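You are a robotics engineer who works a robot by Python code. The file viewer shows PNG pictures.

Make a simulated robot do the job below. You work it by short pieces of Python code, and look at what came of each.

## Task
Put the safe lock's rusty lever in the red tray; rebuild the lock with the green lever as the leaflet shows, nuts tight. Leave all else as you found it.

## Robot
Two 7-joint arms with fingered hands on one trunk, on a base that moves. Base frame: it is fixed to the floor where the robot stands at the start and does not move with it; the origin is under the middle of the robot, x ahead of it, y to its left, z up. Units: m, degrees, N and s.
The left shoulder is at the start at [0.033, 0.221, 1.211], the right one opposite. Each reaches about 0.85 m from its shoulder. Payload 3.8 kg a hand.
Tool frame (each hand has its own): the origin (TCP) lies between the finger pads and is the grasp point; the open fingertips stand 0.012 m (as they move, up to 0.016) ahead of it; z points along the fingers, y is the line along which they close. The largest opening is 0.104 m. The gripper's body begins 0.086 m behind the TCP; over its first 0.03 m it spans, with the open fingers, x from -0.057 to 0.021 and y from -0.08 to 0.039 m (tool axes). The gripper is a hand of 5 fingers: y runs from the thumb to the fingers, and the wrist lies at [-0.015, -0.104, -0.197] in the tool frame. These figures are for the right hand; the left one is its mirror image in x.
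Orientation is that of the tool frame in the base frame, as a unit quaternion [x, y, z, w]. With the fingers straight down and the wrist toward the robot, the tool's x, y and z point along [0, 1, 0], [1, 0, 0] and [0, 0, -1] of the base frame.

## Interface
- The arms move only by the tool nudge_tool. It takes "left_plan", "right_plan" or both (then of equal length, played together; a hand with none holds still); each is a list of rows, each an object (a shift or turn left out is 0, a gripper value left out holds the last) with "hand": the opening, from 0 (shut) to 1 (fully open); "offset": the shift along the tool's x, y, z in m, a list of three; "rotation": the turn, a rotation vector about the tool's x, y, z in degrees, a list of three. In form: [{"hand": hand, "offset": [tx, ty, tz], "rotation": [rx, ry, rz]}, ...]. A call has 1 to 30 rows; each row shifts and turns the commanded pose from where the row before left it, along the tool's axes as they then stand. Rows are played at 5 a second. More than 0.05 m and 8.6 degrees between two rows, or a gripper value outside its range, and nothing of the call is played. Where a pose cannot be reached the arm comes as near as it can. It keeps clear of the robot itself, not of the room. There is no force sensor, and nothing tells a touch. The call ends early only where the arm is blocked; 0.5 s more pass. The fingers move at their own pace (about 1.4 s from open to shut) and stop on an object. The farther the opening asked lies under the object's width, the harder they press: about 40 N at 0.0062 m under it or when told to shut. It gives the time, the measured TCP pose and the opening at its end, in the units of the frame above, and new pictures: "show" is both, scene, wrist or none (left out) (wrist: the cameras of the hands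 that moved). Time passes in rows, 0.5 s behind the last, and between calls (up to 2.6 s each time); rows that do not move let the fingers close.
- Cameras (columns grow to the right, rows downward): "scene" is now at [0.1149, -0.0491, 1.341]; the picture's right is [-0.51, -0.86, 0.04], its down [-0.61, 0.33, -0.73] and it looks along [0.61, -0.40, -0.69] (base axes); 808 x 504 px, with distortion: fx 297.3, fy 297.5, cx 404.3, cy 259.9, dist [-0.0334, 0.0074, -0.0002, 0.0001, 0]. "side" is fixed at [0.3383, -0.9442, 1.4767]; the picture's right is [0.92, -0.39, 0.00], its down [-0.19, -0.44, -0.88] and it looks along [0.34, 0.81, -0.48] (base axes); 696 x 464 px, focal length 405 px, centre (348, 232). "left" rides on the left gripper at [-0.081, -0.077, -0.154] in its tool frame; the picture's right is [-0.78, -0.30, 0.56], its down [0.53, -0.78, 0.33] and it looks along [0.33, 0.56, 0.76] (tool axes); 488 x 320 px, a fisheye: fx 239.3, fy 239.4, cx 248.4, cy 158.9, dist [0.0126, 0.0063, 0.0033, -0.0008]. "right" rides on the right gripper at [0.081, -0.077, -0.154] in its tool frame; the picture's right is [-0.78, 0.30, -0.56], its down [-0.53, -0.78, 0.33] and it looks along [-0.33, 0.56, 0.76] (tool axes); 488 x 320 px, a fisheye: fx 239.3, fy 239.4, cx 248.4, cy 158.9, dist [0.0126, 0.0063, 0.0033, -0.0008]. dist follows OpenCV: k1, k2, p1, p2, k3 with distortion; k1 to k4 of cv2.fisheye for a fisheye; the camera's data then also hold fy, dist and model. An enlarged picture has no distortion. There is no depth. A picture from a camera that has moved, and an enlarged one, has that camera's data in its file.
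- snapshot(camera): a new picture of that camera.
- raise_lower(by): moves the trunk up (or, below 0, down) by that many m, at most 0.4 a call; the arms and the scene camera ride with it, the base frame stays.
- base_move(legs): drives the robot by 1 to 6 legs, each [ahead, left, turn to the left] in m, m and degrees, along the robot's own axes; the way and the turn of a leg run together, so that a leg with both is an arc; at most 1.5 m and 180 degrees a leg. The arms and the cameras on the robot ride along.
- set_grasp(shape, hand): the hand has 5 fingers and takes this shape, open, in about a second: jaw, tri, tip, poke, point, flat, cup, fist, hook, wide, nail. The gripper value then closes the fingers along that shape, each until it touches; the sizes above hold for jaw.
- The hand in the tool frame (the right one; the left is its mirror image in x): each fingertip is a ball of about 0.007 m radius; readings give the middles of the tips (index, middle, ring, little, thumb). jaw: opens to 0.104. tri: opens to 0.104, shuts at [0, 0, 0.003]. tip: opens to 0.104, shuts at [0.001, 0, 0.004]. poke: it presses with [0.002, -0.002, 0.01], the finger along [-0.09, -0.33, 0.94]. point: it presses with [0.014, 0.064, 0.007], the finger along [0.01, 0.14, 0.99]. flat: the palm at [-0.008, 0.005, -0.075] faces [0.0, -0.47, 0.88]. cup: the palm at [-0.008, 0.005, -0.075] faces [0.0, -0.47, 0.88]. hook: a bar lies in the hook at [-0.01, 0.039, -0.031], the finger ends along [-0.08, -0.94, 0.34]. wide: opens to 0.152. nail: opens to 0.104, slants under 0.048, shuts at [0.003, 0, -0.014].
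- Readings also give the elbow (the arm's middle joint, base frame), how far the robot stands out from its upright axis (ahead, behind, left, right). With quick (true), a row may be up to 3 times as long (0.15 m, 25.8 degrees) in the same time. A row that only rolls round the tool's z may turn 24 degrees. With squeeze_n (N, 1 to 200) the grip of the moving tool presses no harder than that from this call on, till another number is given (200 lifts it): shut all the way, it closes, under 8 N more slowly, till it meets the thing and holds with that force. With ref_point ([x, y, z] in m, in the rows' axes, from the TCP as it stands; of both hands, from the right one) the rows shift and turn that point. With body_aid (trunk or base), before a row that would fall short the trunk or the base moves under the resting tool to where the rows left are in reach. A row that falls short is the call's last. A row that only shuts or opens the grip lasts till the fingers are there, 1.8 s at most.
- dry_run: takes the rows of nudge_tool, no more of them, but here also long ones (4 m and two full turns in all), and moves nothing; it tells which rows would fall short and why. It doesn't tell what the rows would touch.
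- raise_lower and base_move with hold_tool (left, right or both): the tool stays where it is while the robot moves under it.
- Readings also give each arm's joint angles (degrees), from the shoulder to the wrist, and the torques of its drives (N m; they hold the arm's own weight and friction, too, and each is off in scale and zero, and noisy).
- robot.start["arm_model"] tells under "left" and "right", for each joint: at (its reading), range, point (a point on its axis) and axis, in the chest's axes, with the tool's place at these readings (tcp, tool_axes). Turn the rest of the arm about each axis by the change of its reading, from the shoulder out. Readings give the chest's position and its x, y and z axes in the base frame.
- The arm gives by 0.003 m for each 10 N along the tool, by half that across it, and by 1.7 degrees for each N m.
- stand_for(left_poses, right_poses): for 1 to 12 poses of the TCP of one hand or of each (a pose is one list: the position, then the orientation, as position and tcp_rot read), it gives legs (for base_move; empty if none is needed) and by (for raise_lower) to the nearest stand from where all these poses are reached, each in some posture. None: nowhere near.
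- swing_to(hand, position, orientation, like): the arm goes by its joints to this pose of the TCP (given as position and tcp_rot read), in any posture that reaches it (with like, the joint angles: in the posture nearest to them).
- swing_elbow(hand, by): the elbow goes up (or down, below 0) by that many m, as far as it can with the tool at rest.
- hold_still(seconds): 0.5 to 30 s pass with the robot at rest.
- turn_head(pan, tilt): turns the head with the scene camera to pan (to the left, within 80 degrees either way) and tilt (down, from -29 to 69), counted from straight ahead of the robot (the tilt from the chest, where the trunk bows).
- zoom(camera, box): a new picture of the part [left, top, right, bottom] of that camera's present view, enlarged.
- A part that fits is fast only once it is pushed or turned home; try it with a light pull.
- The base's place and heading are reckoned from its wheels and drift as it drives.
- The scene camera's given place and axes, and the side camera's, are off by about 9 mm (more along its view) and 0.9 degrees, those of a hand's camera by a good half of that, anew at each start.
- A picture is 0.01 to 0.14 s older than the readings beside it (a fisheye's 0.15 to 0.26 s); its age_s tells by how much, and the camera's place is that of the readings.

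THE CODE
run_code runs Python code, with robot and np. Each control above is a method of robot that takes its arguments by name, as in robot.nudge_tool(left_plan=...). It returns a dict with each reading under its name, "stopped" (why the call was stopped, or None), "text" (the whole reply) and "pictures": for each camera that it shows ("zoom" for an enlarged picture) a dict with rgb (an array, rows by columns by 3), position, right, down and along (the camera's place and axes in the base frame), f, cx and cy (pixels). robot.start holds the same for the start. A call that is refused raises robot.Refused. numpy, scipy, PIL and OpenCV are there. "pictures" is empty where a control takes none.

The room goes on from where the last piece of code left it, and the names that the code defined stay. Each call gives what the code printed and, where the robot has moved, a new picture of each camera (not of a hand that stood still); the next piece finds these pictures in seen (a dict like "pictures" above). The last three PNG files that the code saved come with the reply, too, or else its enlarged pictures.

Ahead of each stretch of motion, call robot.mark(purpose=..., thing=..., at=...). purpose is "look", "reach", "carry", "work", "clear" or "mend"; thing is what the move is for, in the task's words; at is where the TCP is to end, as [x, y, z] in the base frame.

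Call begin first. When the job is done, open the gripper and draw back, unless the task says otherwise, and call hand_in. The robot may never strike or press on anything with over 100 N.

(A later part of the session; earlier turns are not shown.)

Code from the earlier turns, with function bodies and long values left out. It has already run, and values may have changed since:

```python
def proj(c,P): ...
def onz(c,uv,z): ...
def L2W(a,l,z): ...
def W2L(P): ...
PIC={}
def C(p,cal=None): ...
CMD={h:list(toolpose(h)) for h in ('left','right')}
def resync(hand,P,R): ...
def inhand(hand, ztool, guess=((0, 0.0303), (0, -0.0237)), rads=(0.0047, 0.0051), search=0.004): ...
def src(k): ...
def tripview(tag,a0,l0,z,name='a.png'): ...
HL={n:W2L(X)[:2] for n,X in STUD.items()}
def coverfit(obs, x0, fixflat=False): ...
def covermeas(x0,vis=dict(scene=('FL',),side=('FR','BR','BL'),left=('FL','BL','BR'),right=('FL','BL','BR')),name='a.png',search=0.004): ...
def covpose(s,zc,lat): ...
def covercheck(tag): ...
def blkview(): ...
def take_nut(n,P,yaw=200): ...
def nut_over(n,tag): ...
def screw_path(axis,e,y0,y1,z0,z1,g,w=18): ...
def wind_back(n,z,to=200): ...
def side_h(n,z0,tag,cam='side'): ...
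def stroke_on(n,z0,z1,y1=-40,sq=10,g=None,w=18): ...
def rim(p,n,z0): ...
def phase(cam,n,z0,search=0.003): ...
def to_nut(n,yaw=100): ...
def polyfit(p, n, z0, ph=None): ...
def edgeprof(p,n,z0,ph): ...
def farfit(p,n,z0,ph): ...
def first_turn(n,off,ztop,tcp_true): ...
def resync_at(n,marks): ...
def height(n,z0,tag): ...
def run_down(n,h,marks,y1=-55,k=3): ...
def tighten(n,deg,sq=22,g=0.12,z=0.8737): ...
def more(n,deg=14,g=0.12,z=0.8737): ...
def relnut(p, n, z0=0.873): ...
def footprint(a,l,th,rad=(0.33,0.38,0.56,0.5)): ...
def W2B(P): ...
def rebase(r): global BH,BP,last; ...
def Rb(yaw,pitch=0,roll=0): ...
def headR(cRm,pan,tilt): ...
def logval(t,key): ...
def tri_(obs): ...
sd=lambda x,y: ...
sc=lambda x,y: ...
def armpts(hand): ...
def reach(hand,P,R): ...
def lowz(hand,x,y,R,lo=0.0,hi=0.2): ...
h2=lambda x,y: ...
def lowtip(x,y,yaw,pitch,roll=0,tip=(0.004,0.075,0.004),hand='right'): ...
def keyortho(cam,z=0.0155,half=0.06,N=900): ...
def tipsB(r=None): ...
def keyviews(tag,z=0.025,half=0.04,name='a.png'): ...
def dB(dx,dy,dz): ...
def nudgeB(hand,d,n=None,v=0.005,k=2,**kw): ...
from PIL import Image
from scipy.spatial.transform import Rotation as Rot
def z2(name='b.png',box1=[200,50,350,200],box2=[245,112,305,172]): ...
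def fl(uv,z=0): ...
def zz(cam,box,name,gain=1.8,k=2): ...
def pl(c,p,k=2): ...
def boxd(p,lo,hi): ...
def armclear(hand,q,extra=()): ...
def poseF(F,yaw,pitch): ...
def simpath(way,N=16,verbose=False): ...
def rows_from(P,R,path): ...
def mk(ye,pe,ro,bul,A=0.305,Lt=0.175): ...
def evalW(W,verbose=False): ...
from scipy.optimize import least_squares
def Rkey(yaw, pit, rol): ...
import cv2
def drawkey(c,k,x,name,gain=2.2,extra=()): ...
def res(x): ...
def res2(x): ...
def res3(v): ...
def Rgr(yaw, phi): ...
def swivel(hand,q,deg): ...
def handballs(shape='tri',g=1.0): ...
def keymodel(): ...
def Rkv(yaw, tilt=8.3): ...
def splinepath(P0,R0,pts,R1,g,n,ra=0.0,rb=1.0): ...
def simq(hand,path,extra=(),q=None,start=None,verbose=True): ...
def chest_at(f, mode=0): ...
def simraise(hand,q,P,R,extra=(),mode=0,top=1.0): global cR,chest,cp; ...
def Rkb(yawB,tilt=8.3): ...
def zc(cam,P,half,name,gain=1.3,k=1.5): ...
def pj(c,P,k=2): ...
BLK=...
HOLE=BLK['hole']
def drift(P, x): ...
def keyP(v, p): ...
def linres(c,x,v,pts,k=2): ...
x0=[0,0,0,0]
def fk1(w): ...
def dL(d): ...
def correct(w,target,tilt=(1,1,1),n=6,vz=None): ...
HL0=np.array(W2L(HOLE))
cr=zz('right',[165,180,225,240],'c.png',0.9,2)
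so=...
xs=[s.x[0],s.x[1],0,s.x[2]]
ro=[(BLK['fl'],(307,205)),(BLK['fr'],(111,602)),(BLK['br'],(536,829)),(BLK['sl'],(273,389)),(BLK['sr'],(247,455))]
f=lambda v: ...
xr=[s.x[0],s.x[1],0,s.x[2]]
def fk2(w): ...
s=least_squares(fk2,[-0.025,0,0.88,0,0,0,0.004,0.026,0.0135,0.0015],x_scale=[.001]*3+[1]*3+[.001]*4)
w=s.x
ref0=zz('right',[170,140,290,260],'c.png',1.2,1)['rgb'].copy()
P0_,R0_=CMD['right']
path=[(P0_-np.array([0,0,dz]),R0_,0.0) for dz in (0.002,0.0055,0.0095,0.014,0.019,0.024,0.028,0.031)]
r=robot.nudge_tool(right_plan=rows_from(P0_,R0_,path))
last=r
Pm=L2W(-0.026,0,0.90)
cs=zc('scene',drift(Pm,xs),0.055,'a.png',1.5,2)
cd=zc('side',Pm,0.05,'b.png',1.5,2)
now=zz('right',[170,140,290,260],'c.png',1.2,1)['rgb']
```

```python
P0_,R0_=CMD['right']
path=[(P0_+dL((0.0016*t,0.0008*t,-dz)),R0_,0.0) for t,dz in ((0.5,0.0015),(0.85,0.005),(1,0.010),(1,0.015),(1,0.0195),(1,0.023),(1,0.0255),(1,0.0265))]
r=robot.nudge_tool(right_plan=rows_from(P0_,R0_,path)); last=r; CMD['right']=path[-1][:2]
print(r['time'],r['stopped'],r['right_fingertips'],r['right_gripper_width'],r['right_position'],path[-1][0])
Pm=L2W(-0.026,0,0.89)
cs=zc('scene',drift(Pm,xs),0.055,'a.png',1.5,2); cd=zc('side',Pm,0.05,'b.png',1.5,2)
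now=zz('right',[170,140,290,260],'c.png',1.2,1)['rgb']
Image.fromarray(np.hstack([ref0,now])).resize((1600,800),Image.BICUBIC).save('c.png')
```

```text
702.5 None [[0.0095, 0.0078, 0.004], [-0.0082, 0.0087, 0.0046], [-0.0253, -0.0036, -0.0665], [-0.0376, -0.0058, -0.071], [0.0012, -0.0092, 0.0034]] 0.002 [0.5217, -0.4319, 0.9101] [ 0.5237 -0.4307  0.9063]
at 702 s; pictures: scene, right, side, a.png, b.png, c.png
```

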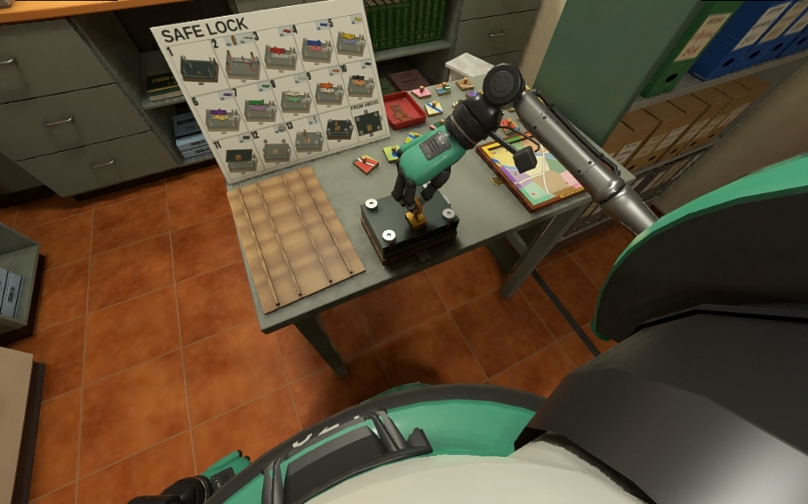

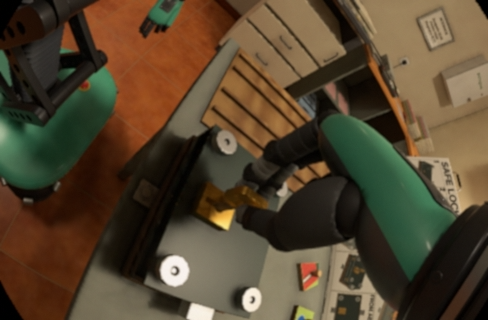

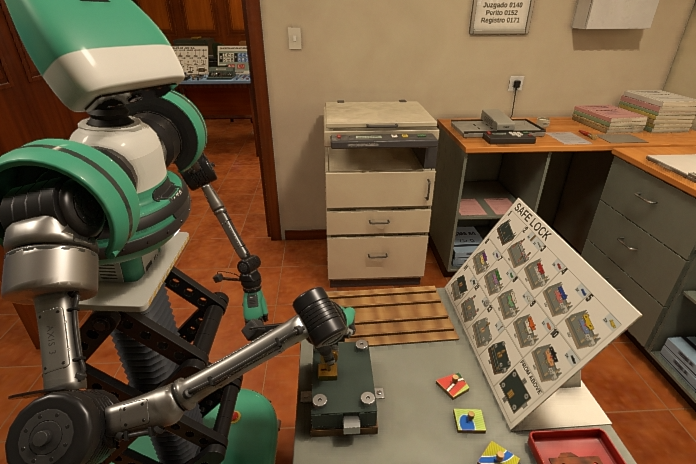

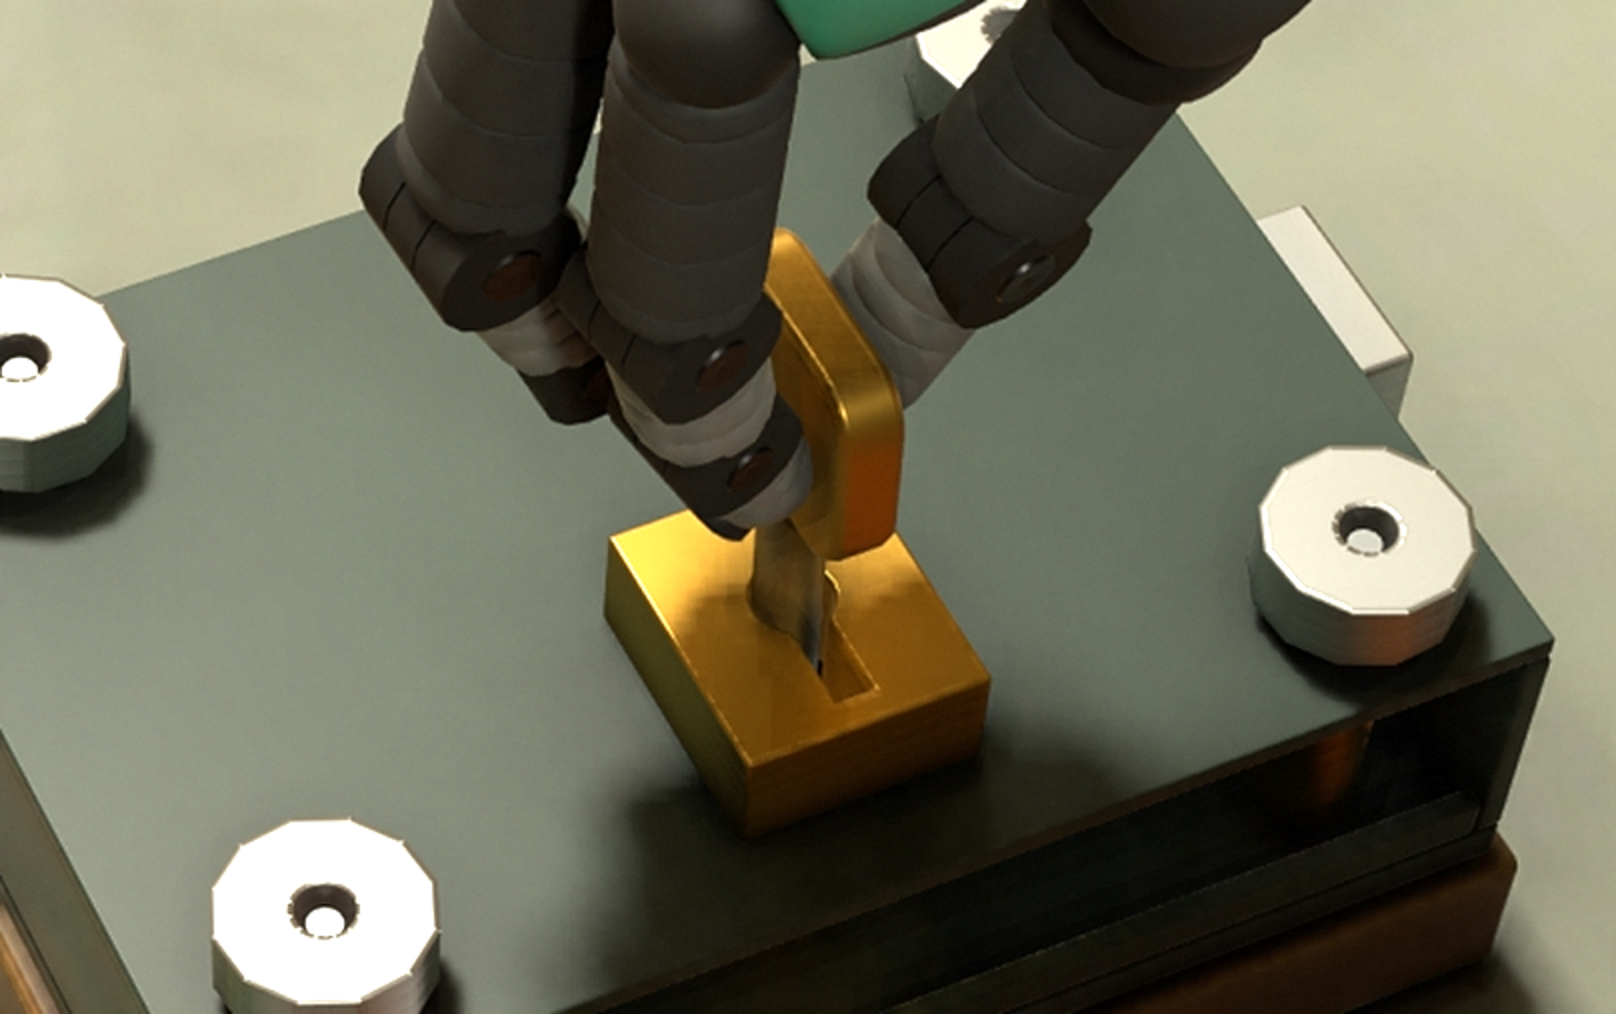

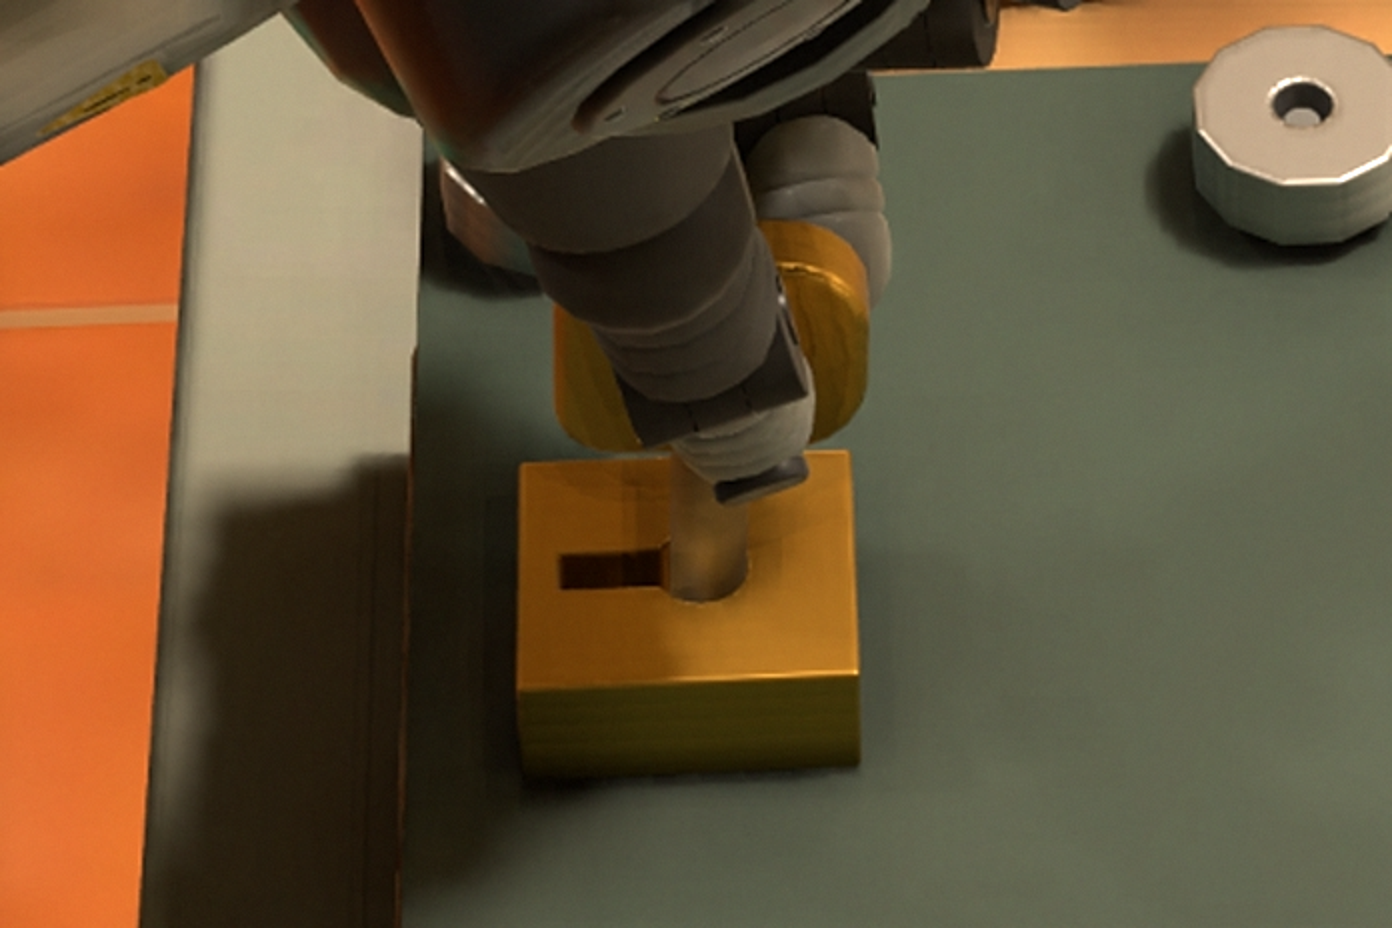

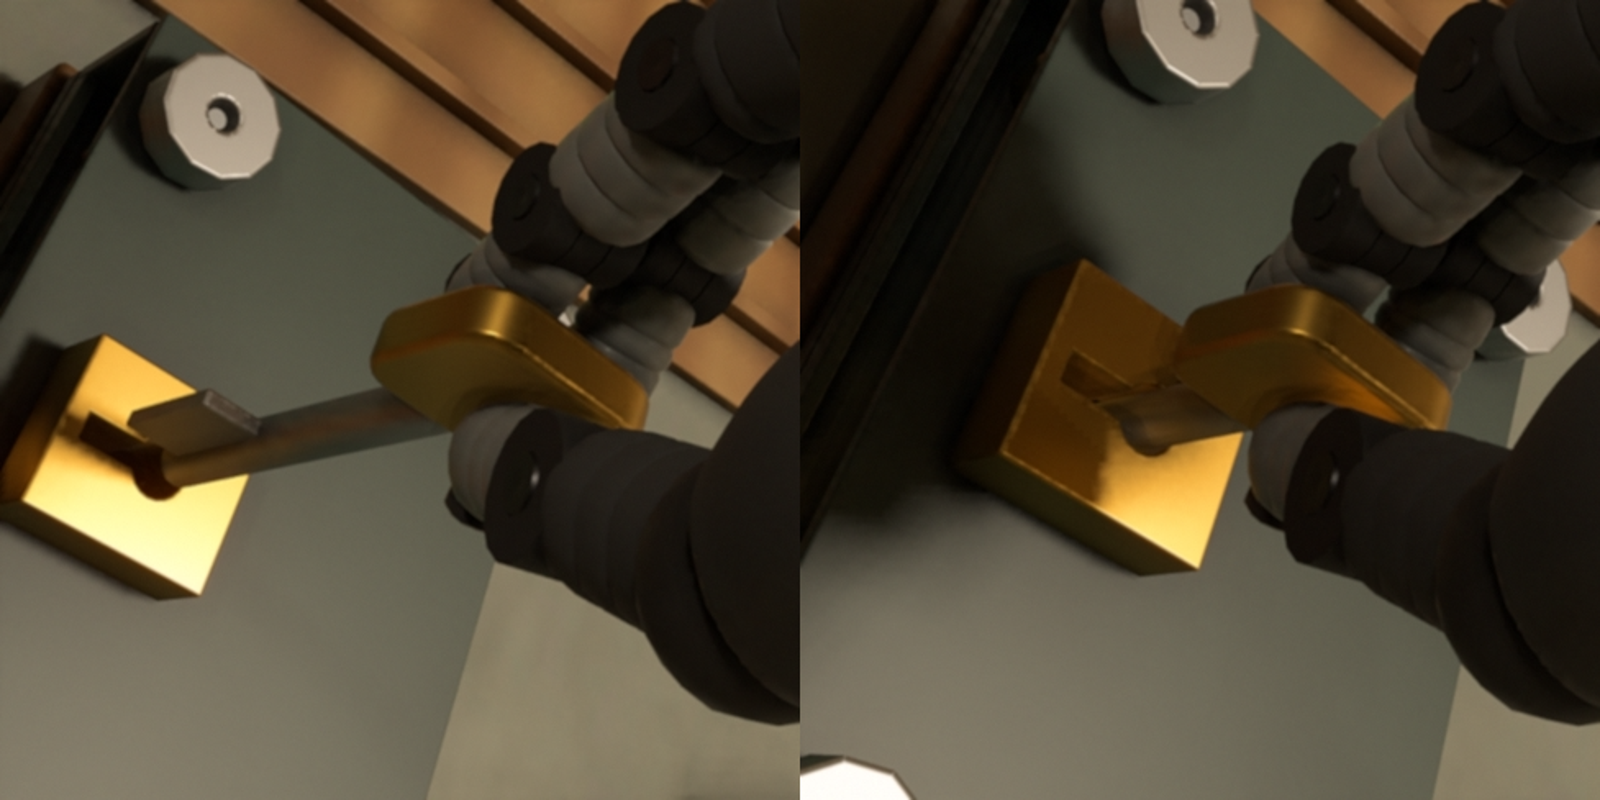

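```python
def onl(c,uv,l,k=2):
    o=np.array(W2L(np.array(c['position']))); p=np.array(W2L(onz(c,(uv[0]/k,uv[1]/k),0.8))); t=(l-o[1])/(p[1]-o[1]); return o+(p-o)*t
print('now: bottom',onl(cd,(620,450),-0.0022),'near top',onl(cd,(790,262),-0.0022),'far top',onl(cd,(780,220),0.0032))
cands=[(k,type(v).__name__,len(v)) for k,v in list(globals().items()) if isinstance(v,dict) and len(v)>0 and any(isinstance(x,dict) and 'rgb' in x for x in v.values())]
print(cands)
for k,_,_ in cands:
    if k not in('seen',): print(k,list(globals()[k].keys())[:60])
```

```text
now: bottom [-0.0336 -0.0022  0.8949] near top [-0.0159 -0.0022  0.9205] far top [-0.0168  0.0032  0.9207]
[('seen', 'dict', 4), ('S0', 'dict', 4), ('PIC', 'dict', 544), ('VIEW', 'dict', 4), ('VIEW_HOME', 'dict', 2), ('VIEW_616', 'dict', 4)]
S0 ['scene', 'right', 'left', 'side']
PIC ['f1_scene', 'f1_right', 'f1_left', 'f1_side', 's2', 'l2', 'r2', 'd1', 'scene1_FL', 'scene1_BL', 'scene1_BR', 'scene1_FR', 'side1_FL', 'side1_BL', 'side1_BR', 'side1_FR', 'left1_FL', 'left1_BL', 'left1_BR', 'left1_FR', 'right1_FL', 'right1_BL', 'right1_BR', 'right1_FR', 'tip1_left_left_0', 'tip1_left_left_4', 'tip1_right_right_0', 'tip1_right_right_4', 'tip1_side_left_0', 'tip1_side_left_4', 'tip1_scene_left_0', 'tip1_scene_left_4', 'tip1_scene_right_0', 'tip1_scene_right_4', 'key1_scene', 'key1_side', 'key1_left', 'key1_right', 'left2_FL', 'left2_BL', 'left2_BR', 'left2_FR', 'tip2_left', 'tip2_side', 'tip2_scene', 'keyheld0_left', 'keyheld0_side', 'keyheld0_scene', 'left3_FL', 'left3_BL', 'left3_FR', 'left4_FL', 'left4_BL', 'left4_FR', 'keyheld1_side', 'keyheld1_scene', 'key3_left', 'key3_right', 'key3b_left', 'left5_FL']
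VIEW ['scene', 'side', 'left', 'right']
VIEW_HOME ['scene', 'side']
VIEW_616 ['scene', 'right', 'left', 'side']
at 702 s; pictures: none, as the robot has not moved
```

```python
def planeview(c,l,a0=-0.06,a1=0.01,z0=0.865,z1=0.935,N=700,gain=1.5):
    A,Z=np.meshgrid(np.linspace(a0,a1,N),np.linspace(z1,z0,N))
    O_=L2W(0,l,0); ea=dL((1,0,0)); Pw=O_+A[...,None]*ea+Z[...,None]*np.array([0,0,1.])
    uv=np.array(proj(c,Pw.reshape(-1,3))).reshape(N,N,2).astype(np.float32)
    im=cv2.remap(c['rgb'],uv[...,0],uv[...,1],cv2.INTER_CUBIC); im=np.clip(im*gain,0,255).astype(np.uint8)
    for z in (0.875,0.895,0.9205): 
        y=int(round((z1-z)/(z1-z0)*(N-1))); im[y,::3]=(0,255,255)
    return im
old=PIC['key1_side']; oc=C(old) if 'cam' in old else old
Image.fromarray(np.hstack([planeview(oc,-0.0024),planeview(cd,-0.0024)])).save('a.png')
```

```text
at 702 s; pictures: a.png
```

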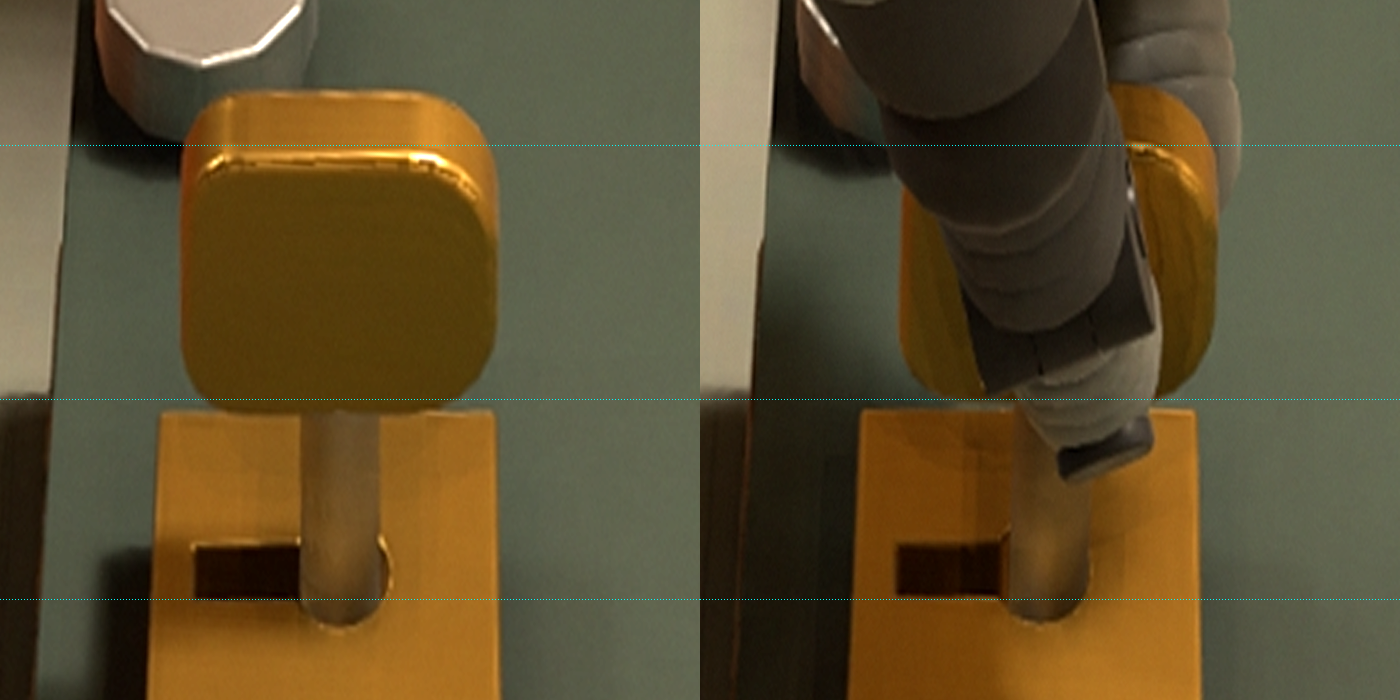

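```python
P0_,R0_=CMD['right']
path=[(P0_+dL((-0.0017*t,-0.0005*t,-dz)),R0_,0.0) for t,dz in ((0.6,0.0),(1,0.0008),(1,0.0018),(1,0.0026),(1,0.003))]
robot.mark(purpose='work',thing='key',at=[float(x) for x in path[-1][0]])
r=robot.nudge_tool(right_plan=rows_from(P0_,R0_,path)); last=r; CMD['right']=path[-1][:2]
print(r['time'],r['stopped'],r['right_fingertips'],r['right_gripper_width'],r['right_position'],path[-1][0],r['right_joint torques'])
cd1=cd; cd=zc('side',Pm,0.05,'b.png',1.5,2); cs1=cs; cs=zc('scene',drift(Pm,xs),0.055,'b.png',1.5,2)
Image.fromarray(np.hstack([planeview(oc,-0.0024,N=600),planeview(cd1,-0.0024,N=600),planeview(cd,-0.0024,N=600)])).save('a.png')
now2=zz('right',[170,140,290,260],'c.png',1.2,1)['rgb']
Image.fromarray(np.hstack([now,now2])).resize((1600,800),Image.BICUBIC).save('c.png')
```

```text
703.7 None [[0.0095, 0.0078, 0.004], [-0.0077, 0.008, 0.0028], [-0.0253, -0.0036, -0.0665], [-0.0376, -0.0058, -0.071], [0.0012, -0.0092, 0.0034]] 0.0021 [0.5221, -0.4292, 0.9101] [ 0.5219 -0.4306  0.9033] [2.71, 7.6, 2.48, 1.02, -0.33, -0.23, 0.08]
at 704 s; pictures: scene, side, b.png, a.png, c.png
```

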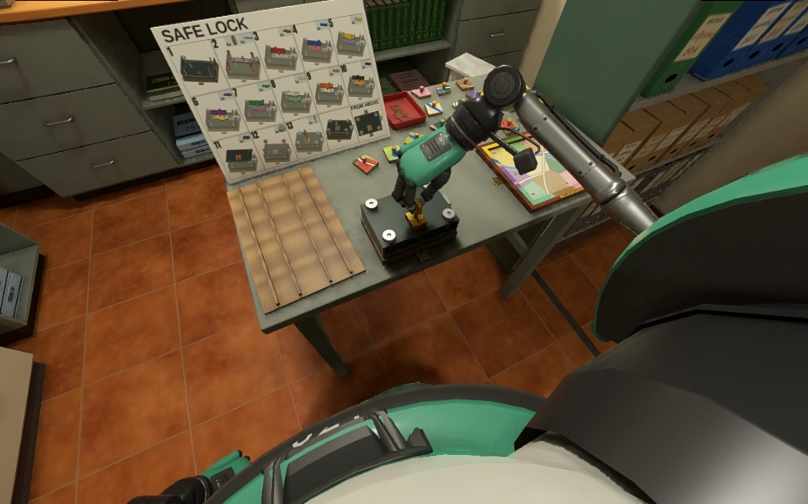

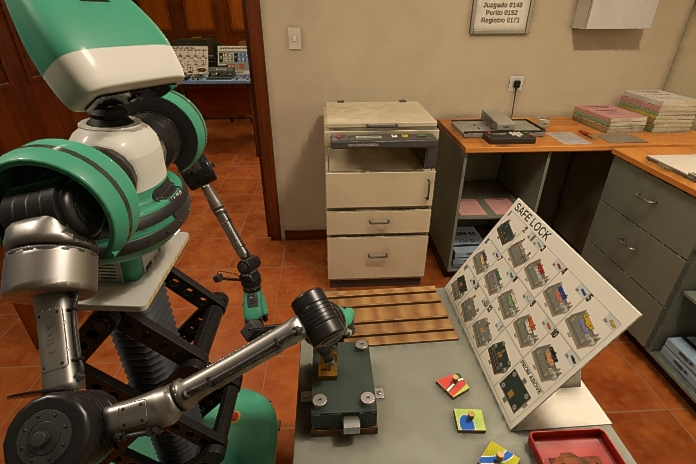

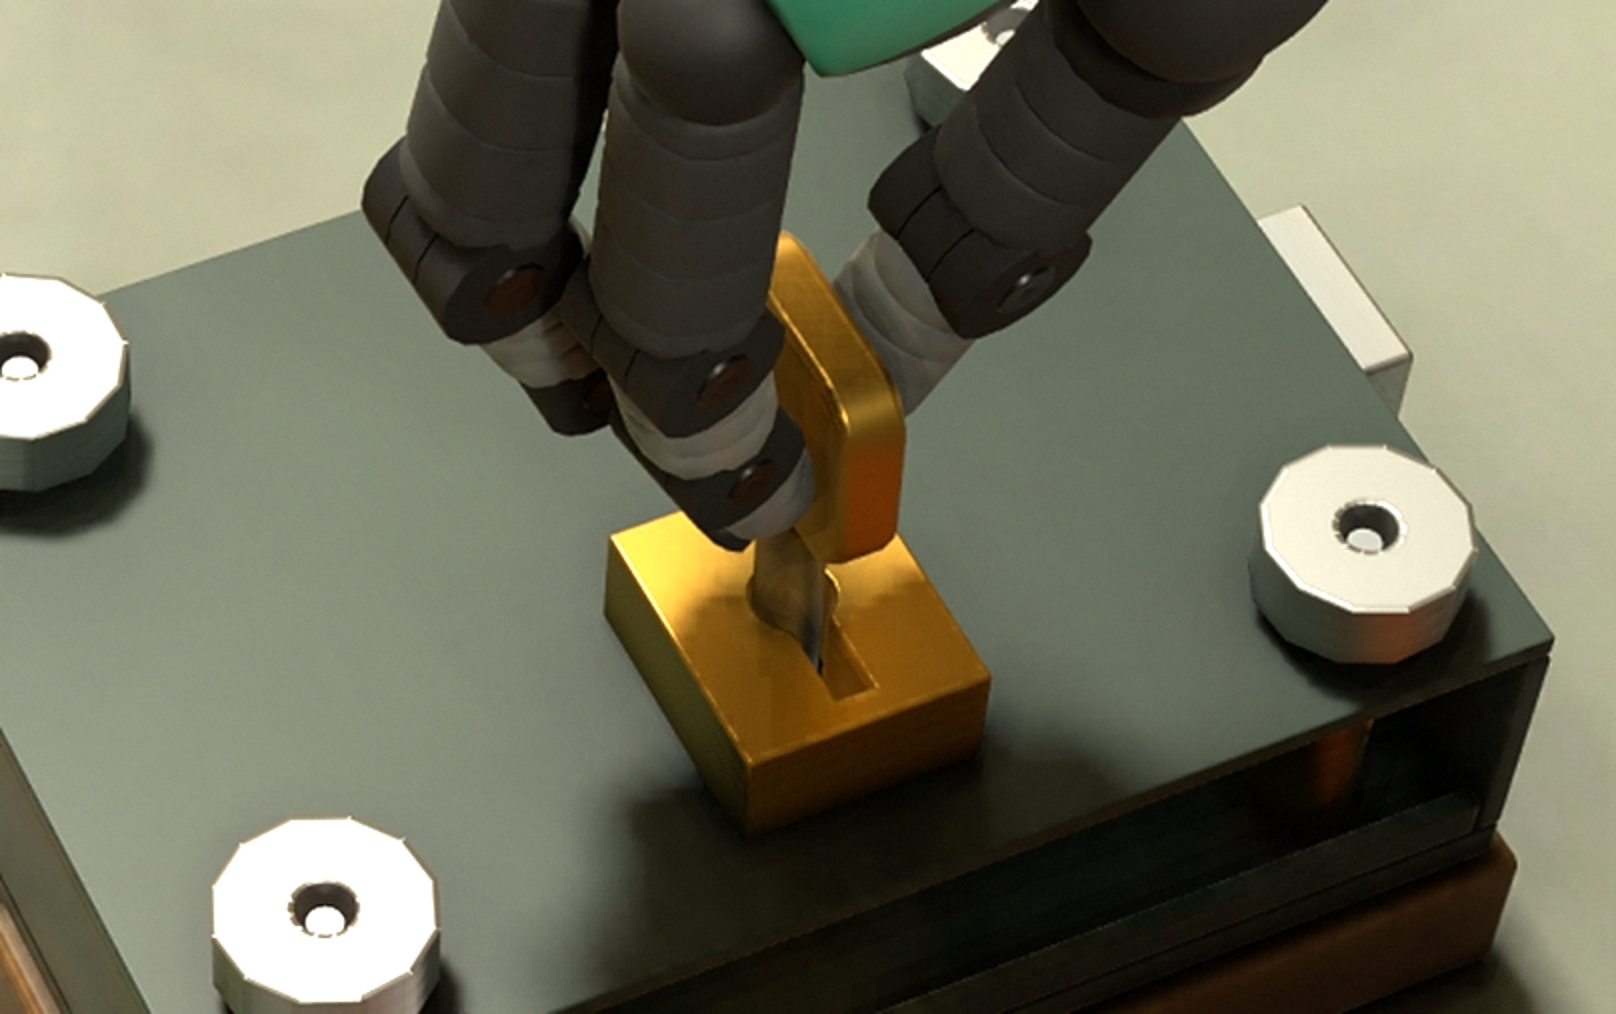

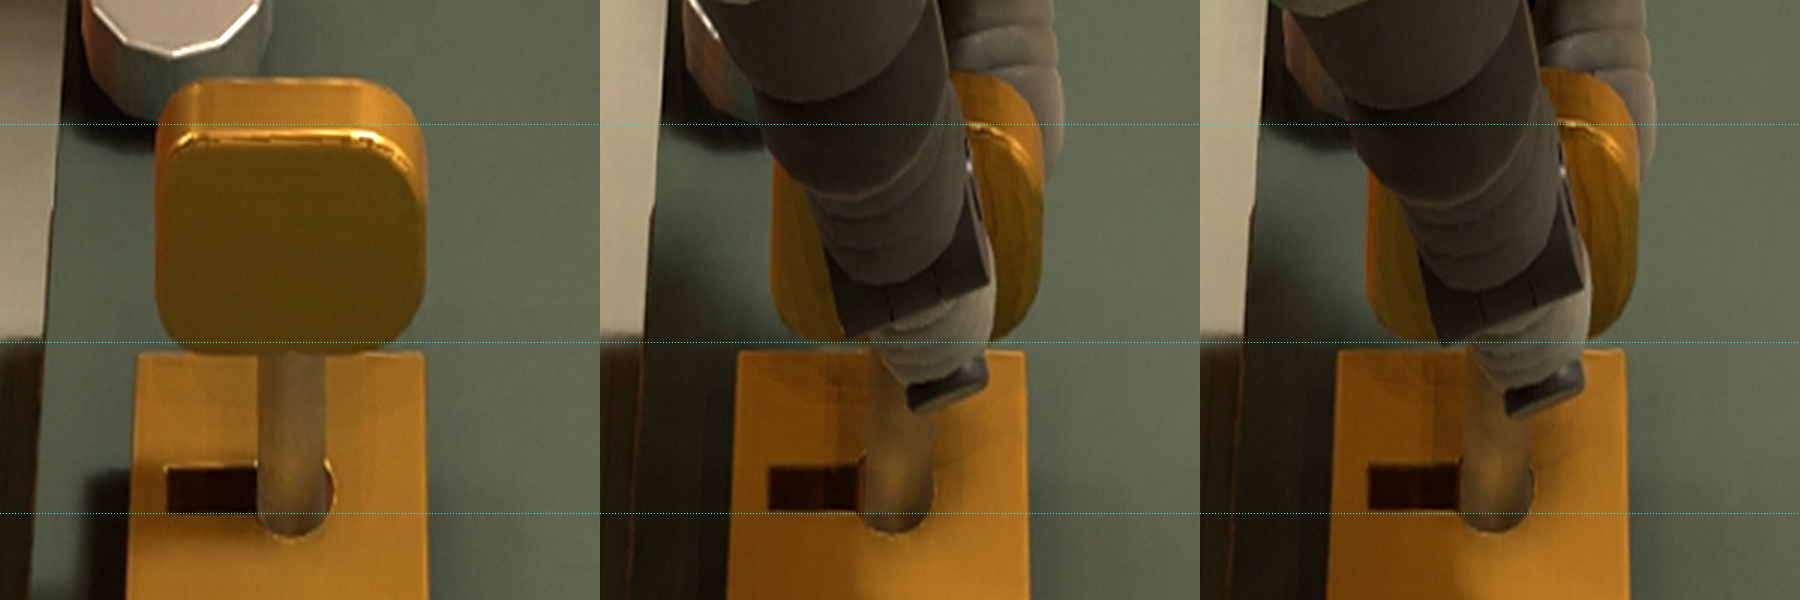

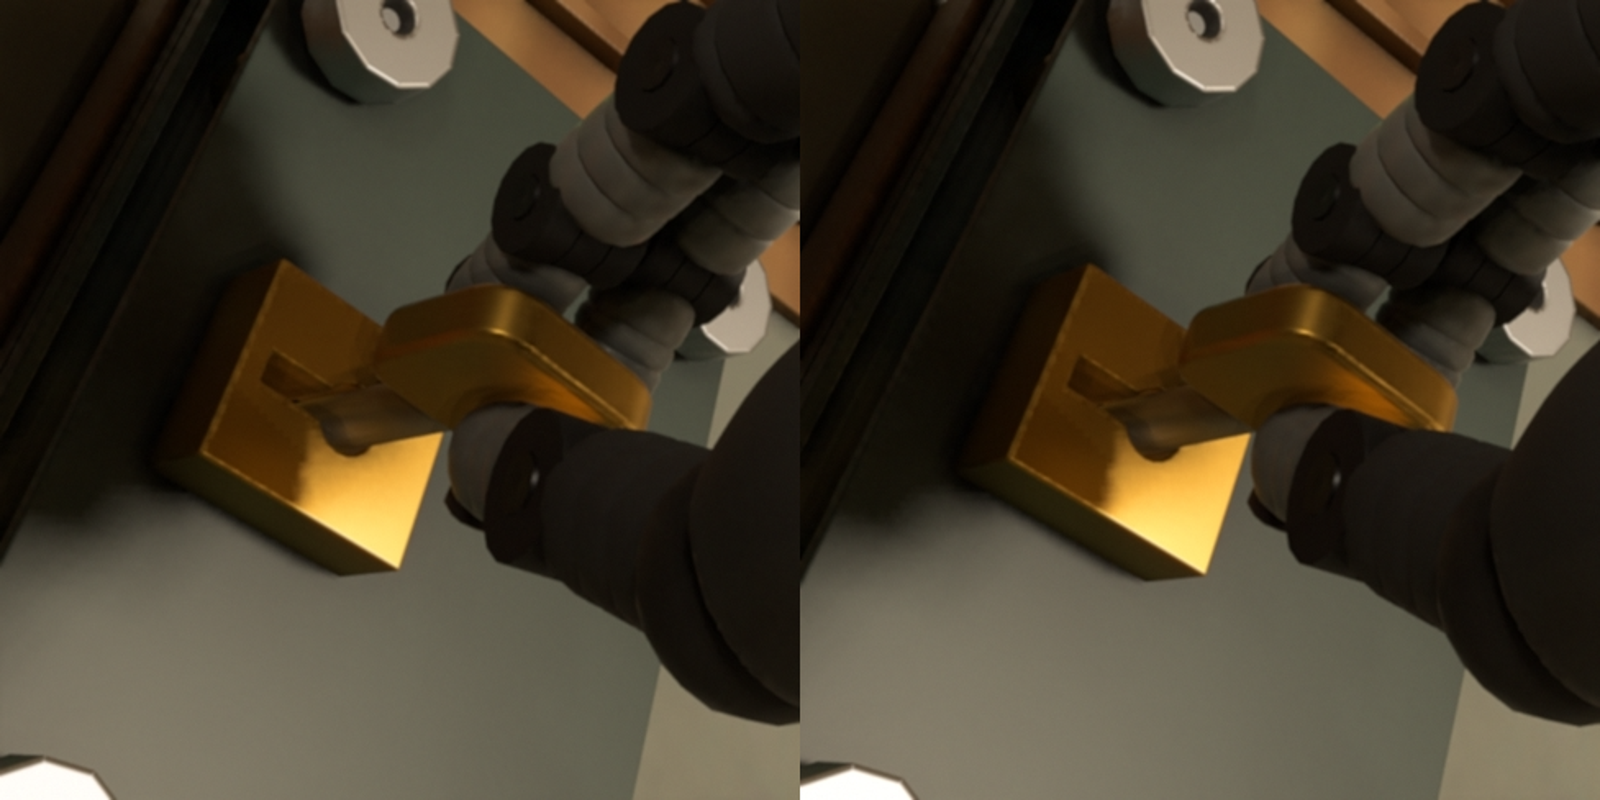

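```python
def planeviewA(c,a,x=[0,0,0,0],l0=0.03,l1=-0.03,z0=0.867,z1=0.927,N=750,gain=1.5):
    Lg,Z=np.meshgrid(np.linspace(l0,l1,N),np.linspace(z1,z0,N))
    Pw=L2W(a,0,0)+Lg[...,None]*dL((0,1,0))+Z[...,None]*np.array([0,0,1.])
    Pw=HOLE+(Pw.reshape(-1,3)-HOLE)@Rot.from_euler('z',x[3],degrees=True).as_matrix().T+np.array(x[:3])
    uv=np.array(proj(c,Pw)).reshape(N,N,2).astype(np.float32)
    im=cv2.remap(c['rgb'],uv[...,0],uv[...,1],cv2.INTER_CUBIC); im=np.clip(im*gain,0,255).astype(np.uint8)
    for z in (0.875,0.895,0.9205): im[int(round((z1-z)/(z1-z0)*(N-1))),::3]=(0,255,255)
    im[::3,N//2]=(0,255,255)
    return im
os_=C(PIC['key1_scene']); print(W2L(np.array(os_['position'])),W2L(np.array(cs['position'])))
Image.fromarray(np.hstack([planeviewA(os_,-0.0410),planeviewA(cs,-0.0398,xs)])).save('a.png')
```

```text
[-0.3114  0.1021  1.342 ] [-0.3318  0.195   1.3184]
at 704 s; pictures: a.png
```

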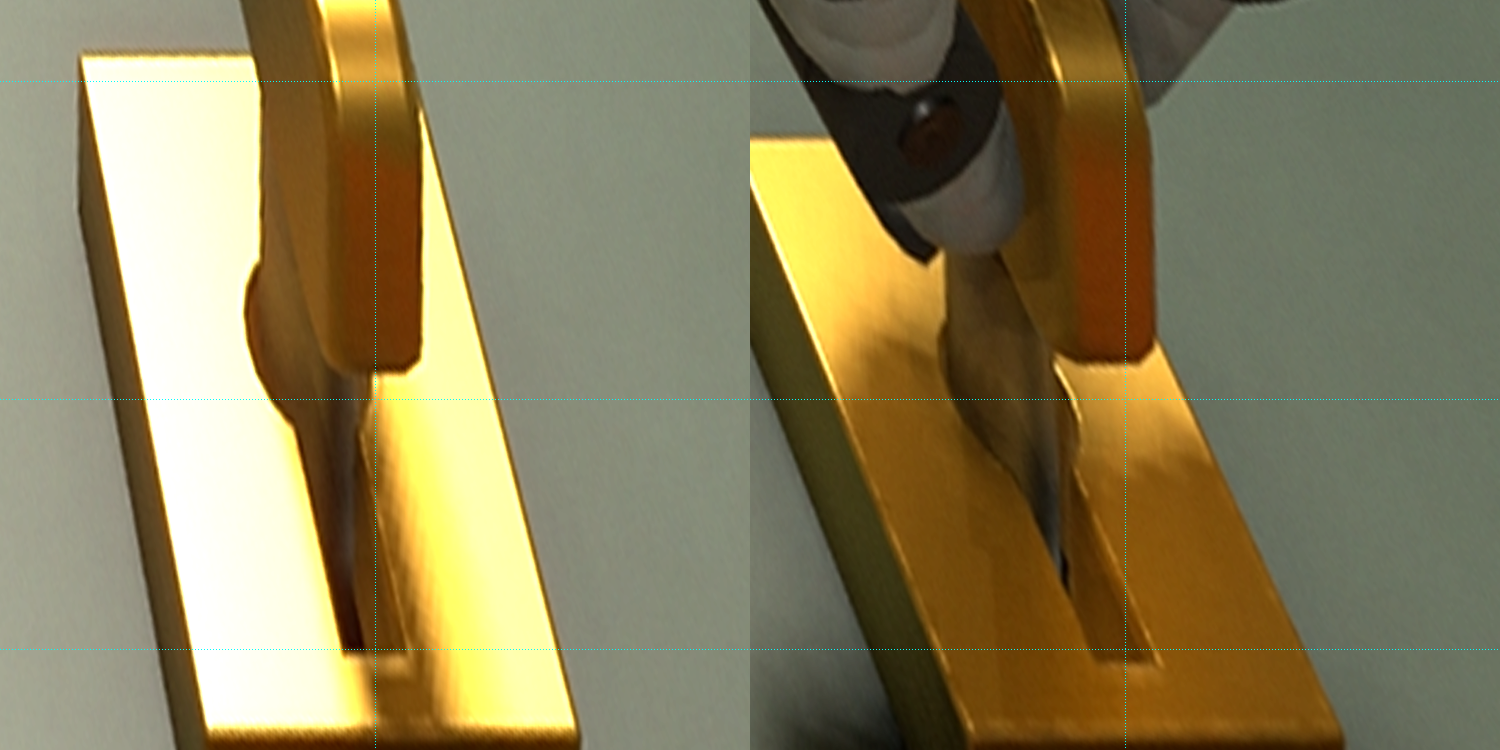

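```python
P0_,R0_=CMD['right']
path=[(P0_+dL((0,-0.0005*t,dz)),R0_,0.0) for t,dz in ((0.5,0.002),(1,0.0045),(1,0.0062),(1,0.007))]
r=robot.nudge_tool(right_plan=rows_from(P0_,R0_,path)); last=r; CMD['right']=path[-1][:2]
print(r['time'],r['stopped'],r['right_fingertips'],r['right_gripper_width'],r['right_position'],path[-1][0],r['right_joint torques'])
cd2=cd; cd=zc('side',Pm,0.05,'b.png',1.5,2); cs2=cs; cs=zc('scene',drift(Pm,xs),0.055,'b.png',1.5,2)
Image.fromarray(np.hstack([planeview(oc,-0.0024,N=600),planeview(cd2,-0.0024,N=600),planeview(cd,-0.0024,N=600)])).save('a.png')
Image.fromarray(np.hstack([planeviewA(cs2,-0.0398,xs),planeviewA(cs,-0.0398,xs)])).save('b.png')
now3=zz('right',[170,140,290,260],'c.png',1.2,1)['rgb']
Image.fromarray(np.hstack([now2,now3])).resize((1600,800),Image.BICUBIC).save('c.png')
```

```text
704.7 None [[0.0095, 0.0078, 0.004], [-0.0077, 0.007, 0.0043], [-0.0253, -0.0036, -0.0665], [-0.0376, -0.0058, -0.071], [0.0012, -0.0092, 0.0034]] 0.002 [0.5209, -0.4323, 0.9109] [ 0.5218 -0.4311  0.9103] [6.91, 6.88, 5.55, 2.69, 0.84, 0.56, 0.17]
at 705 s; pictures: scene, side, a.png, b.png, c.png
```

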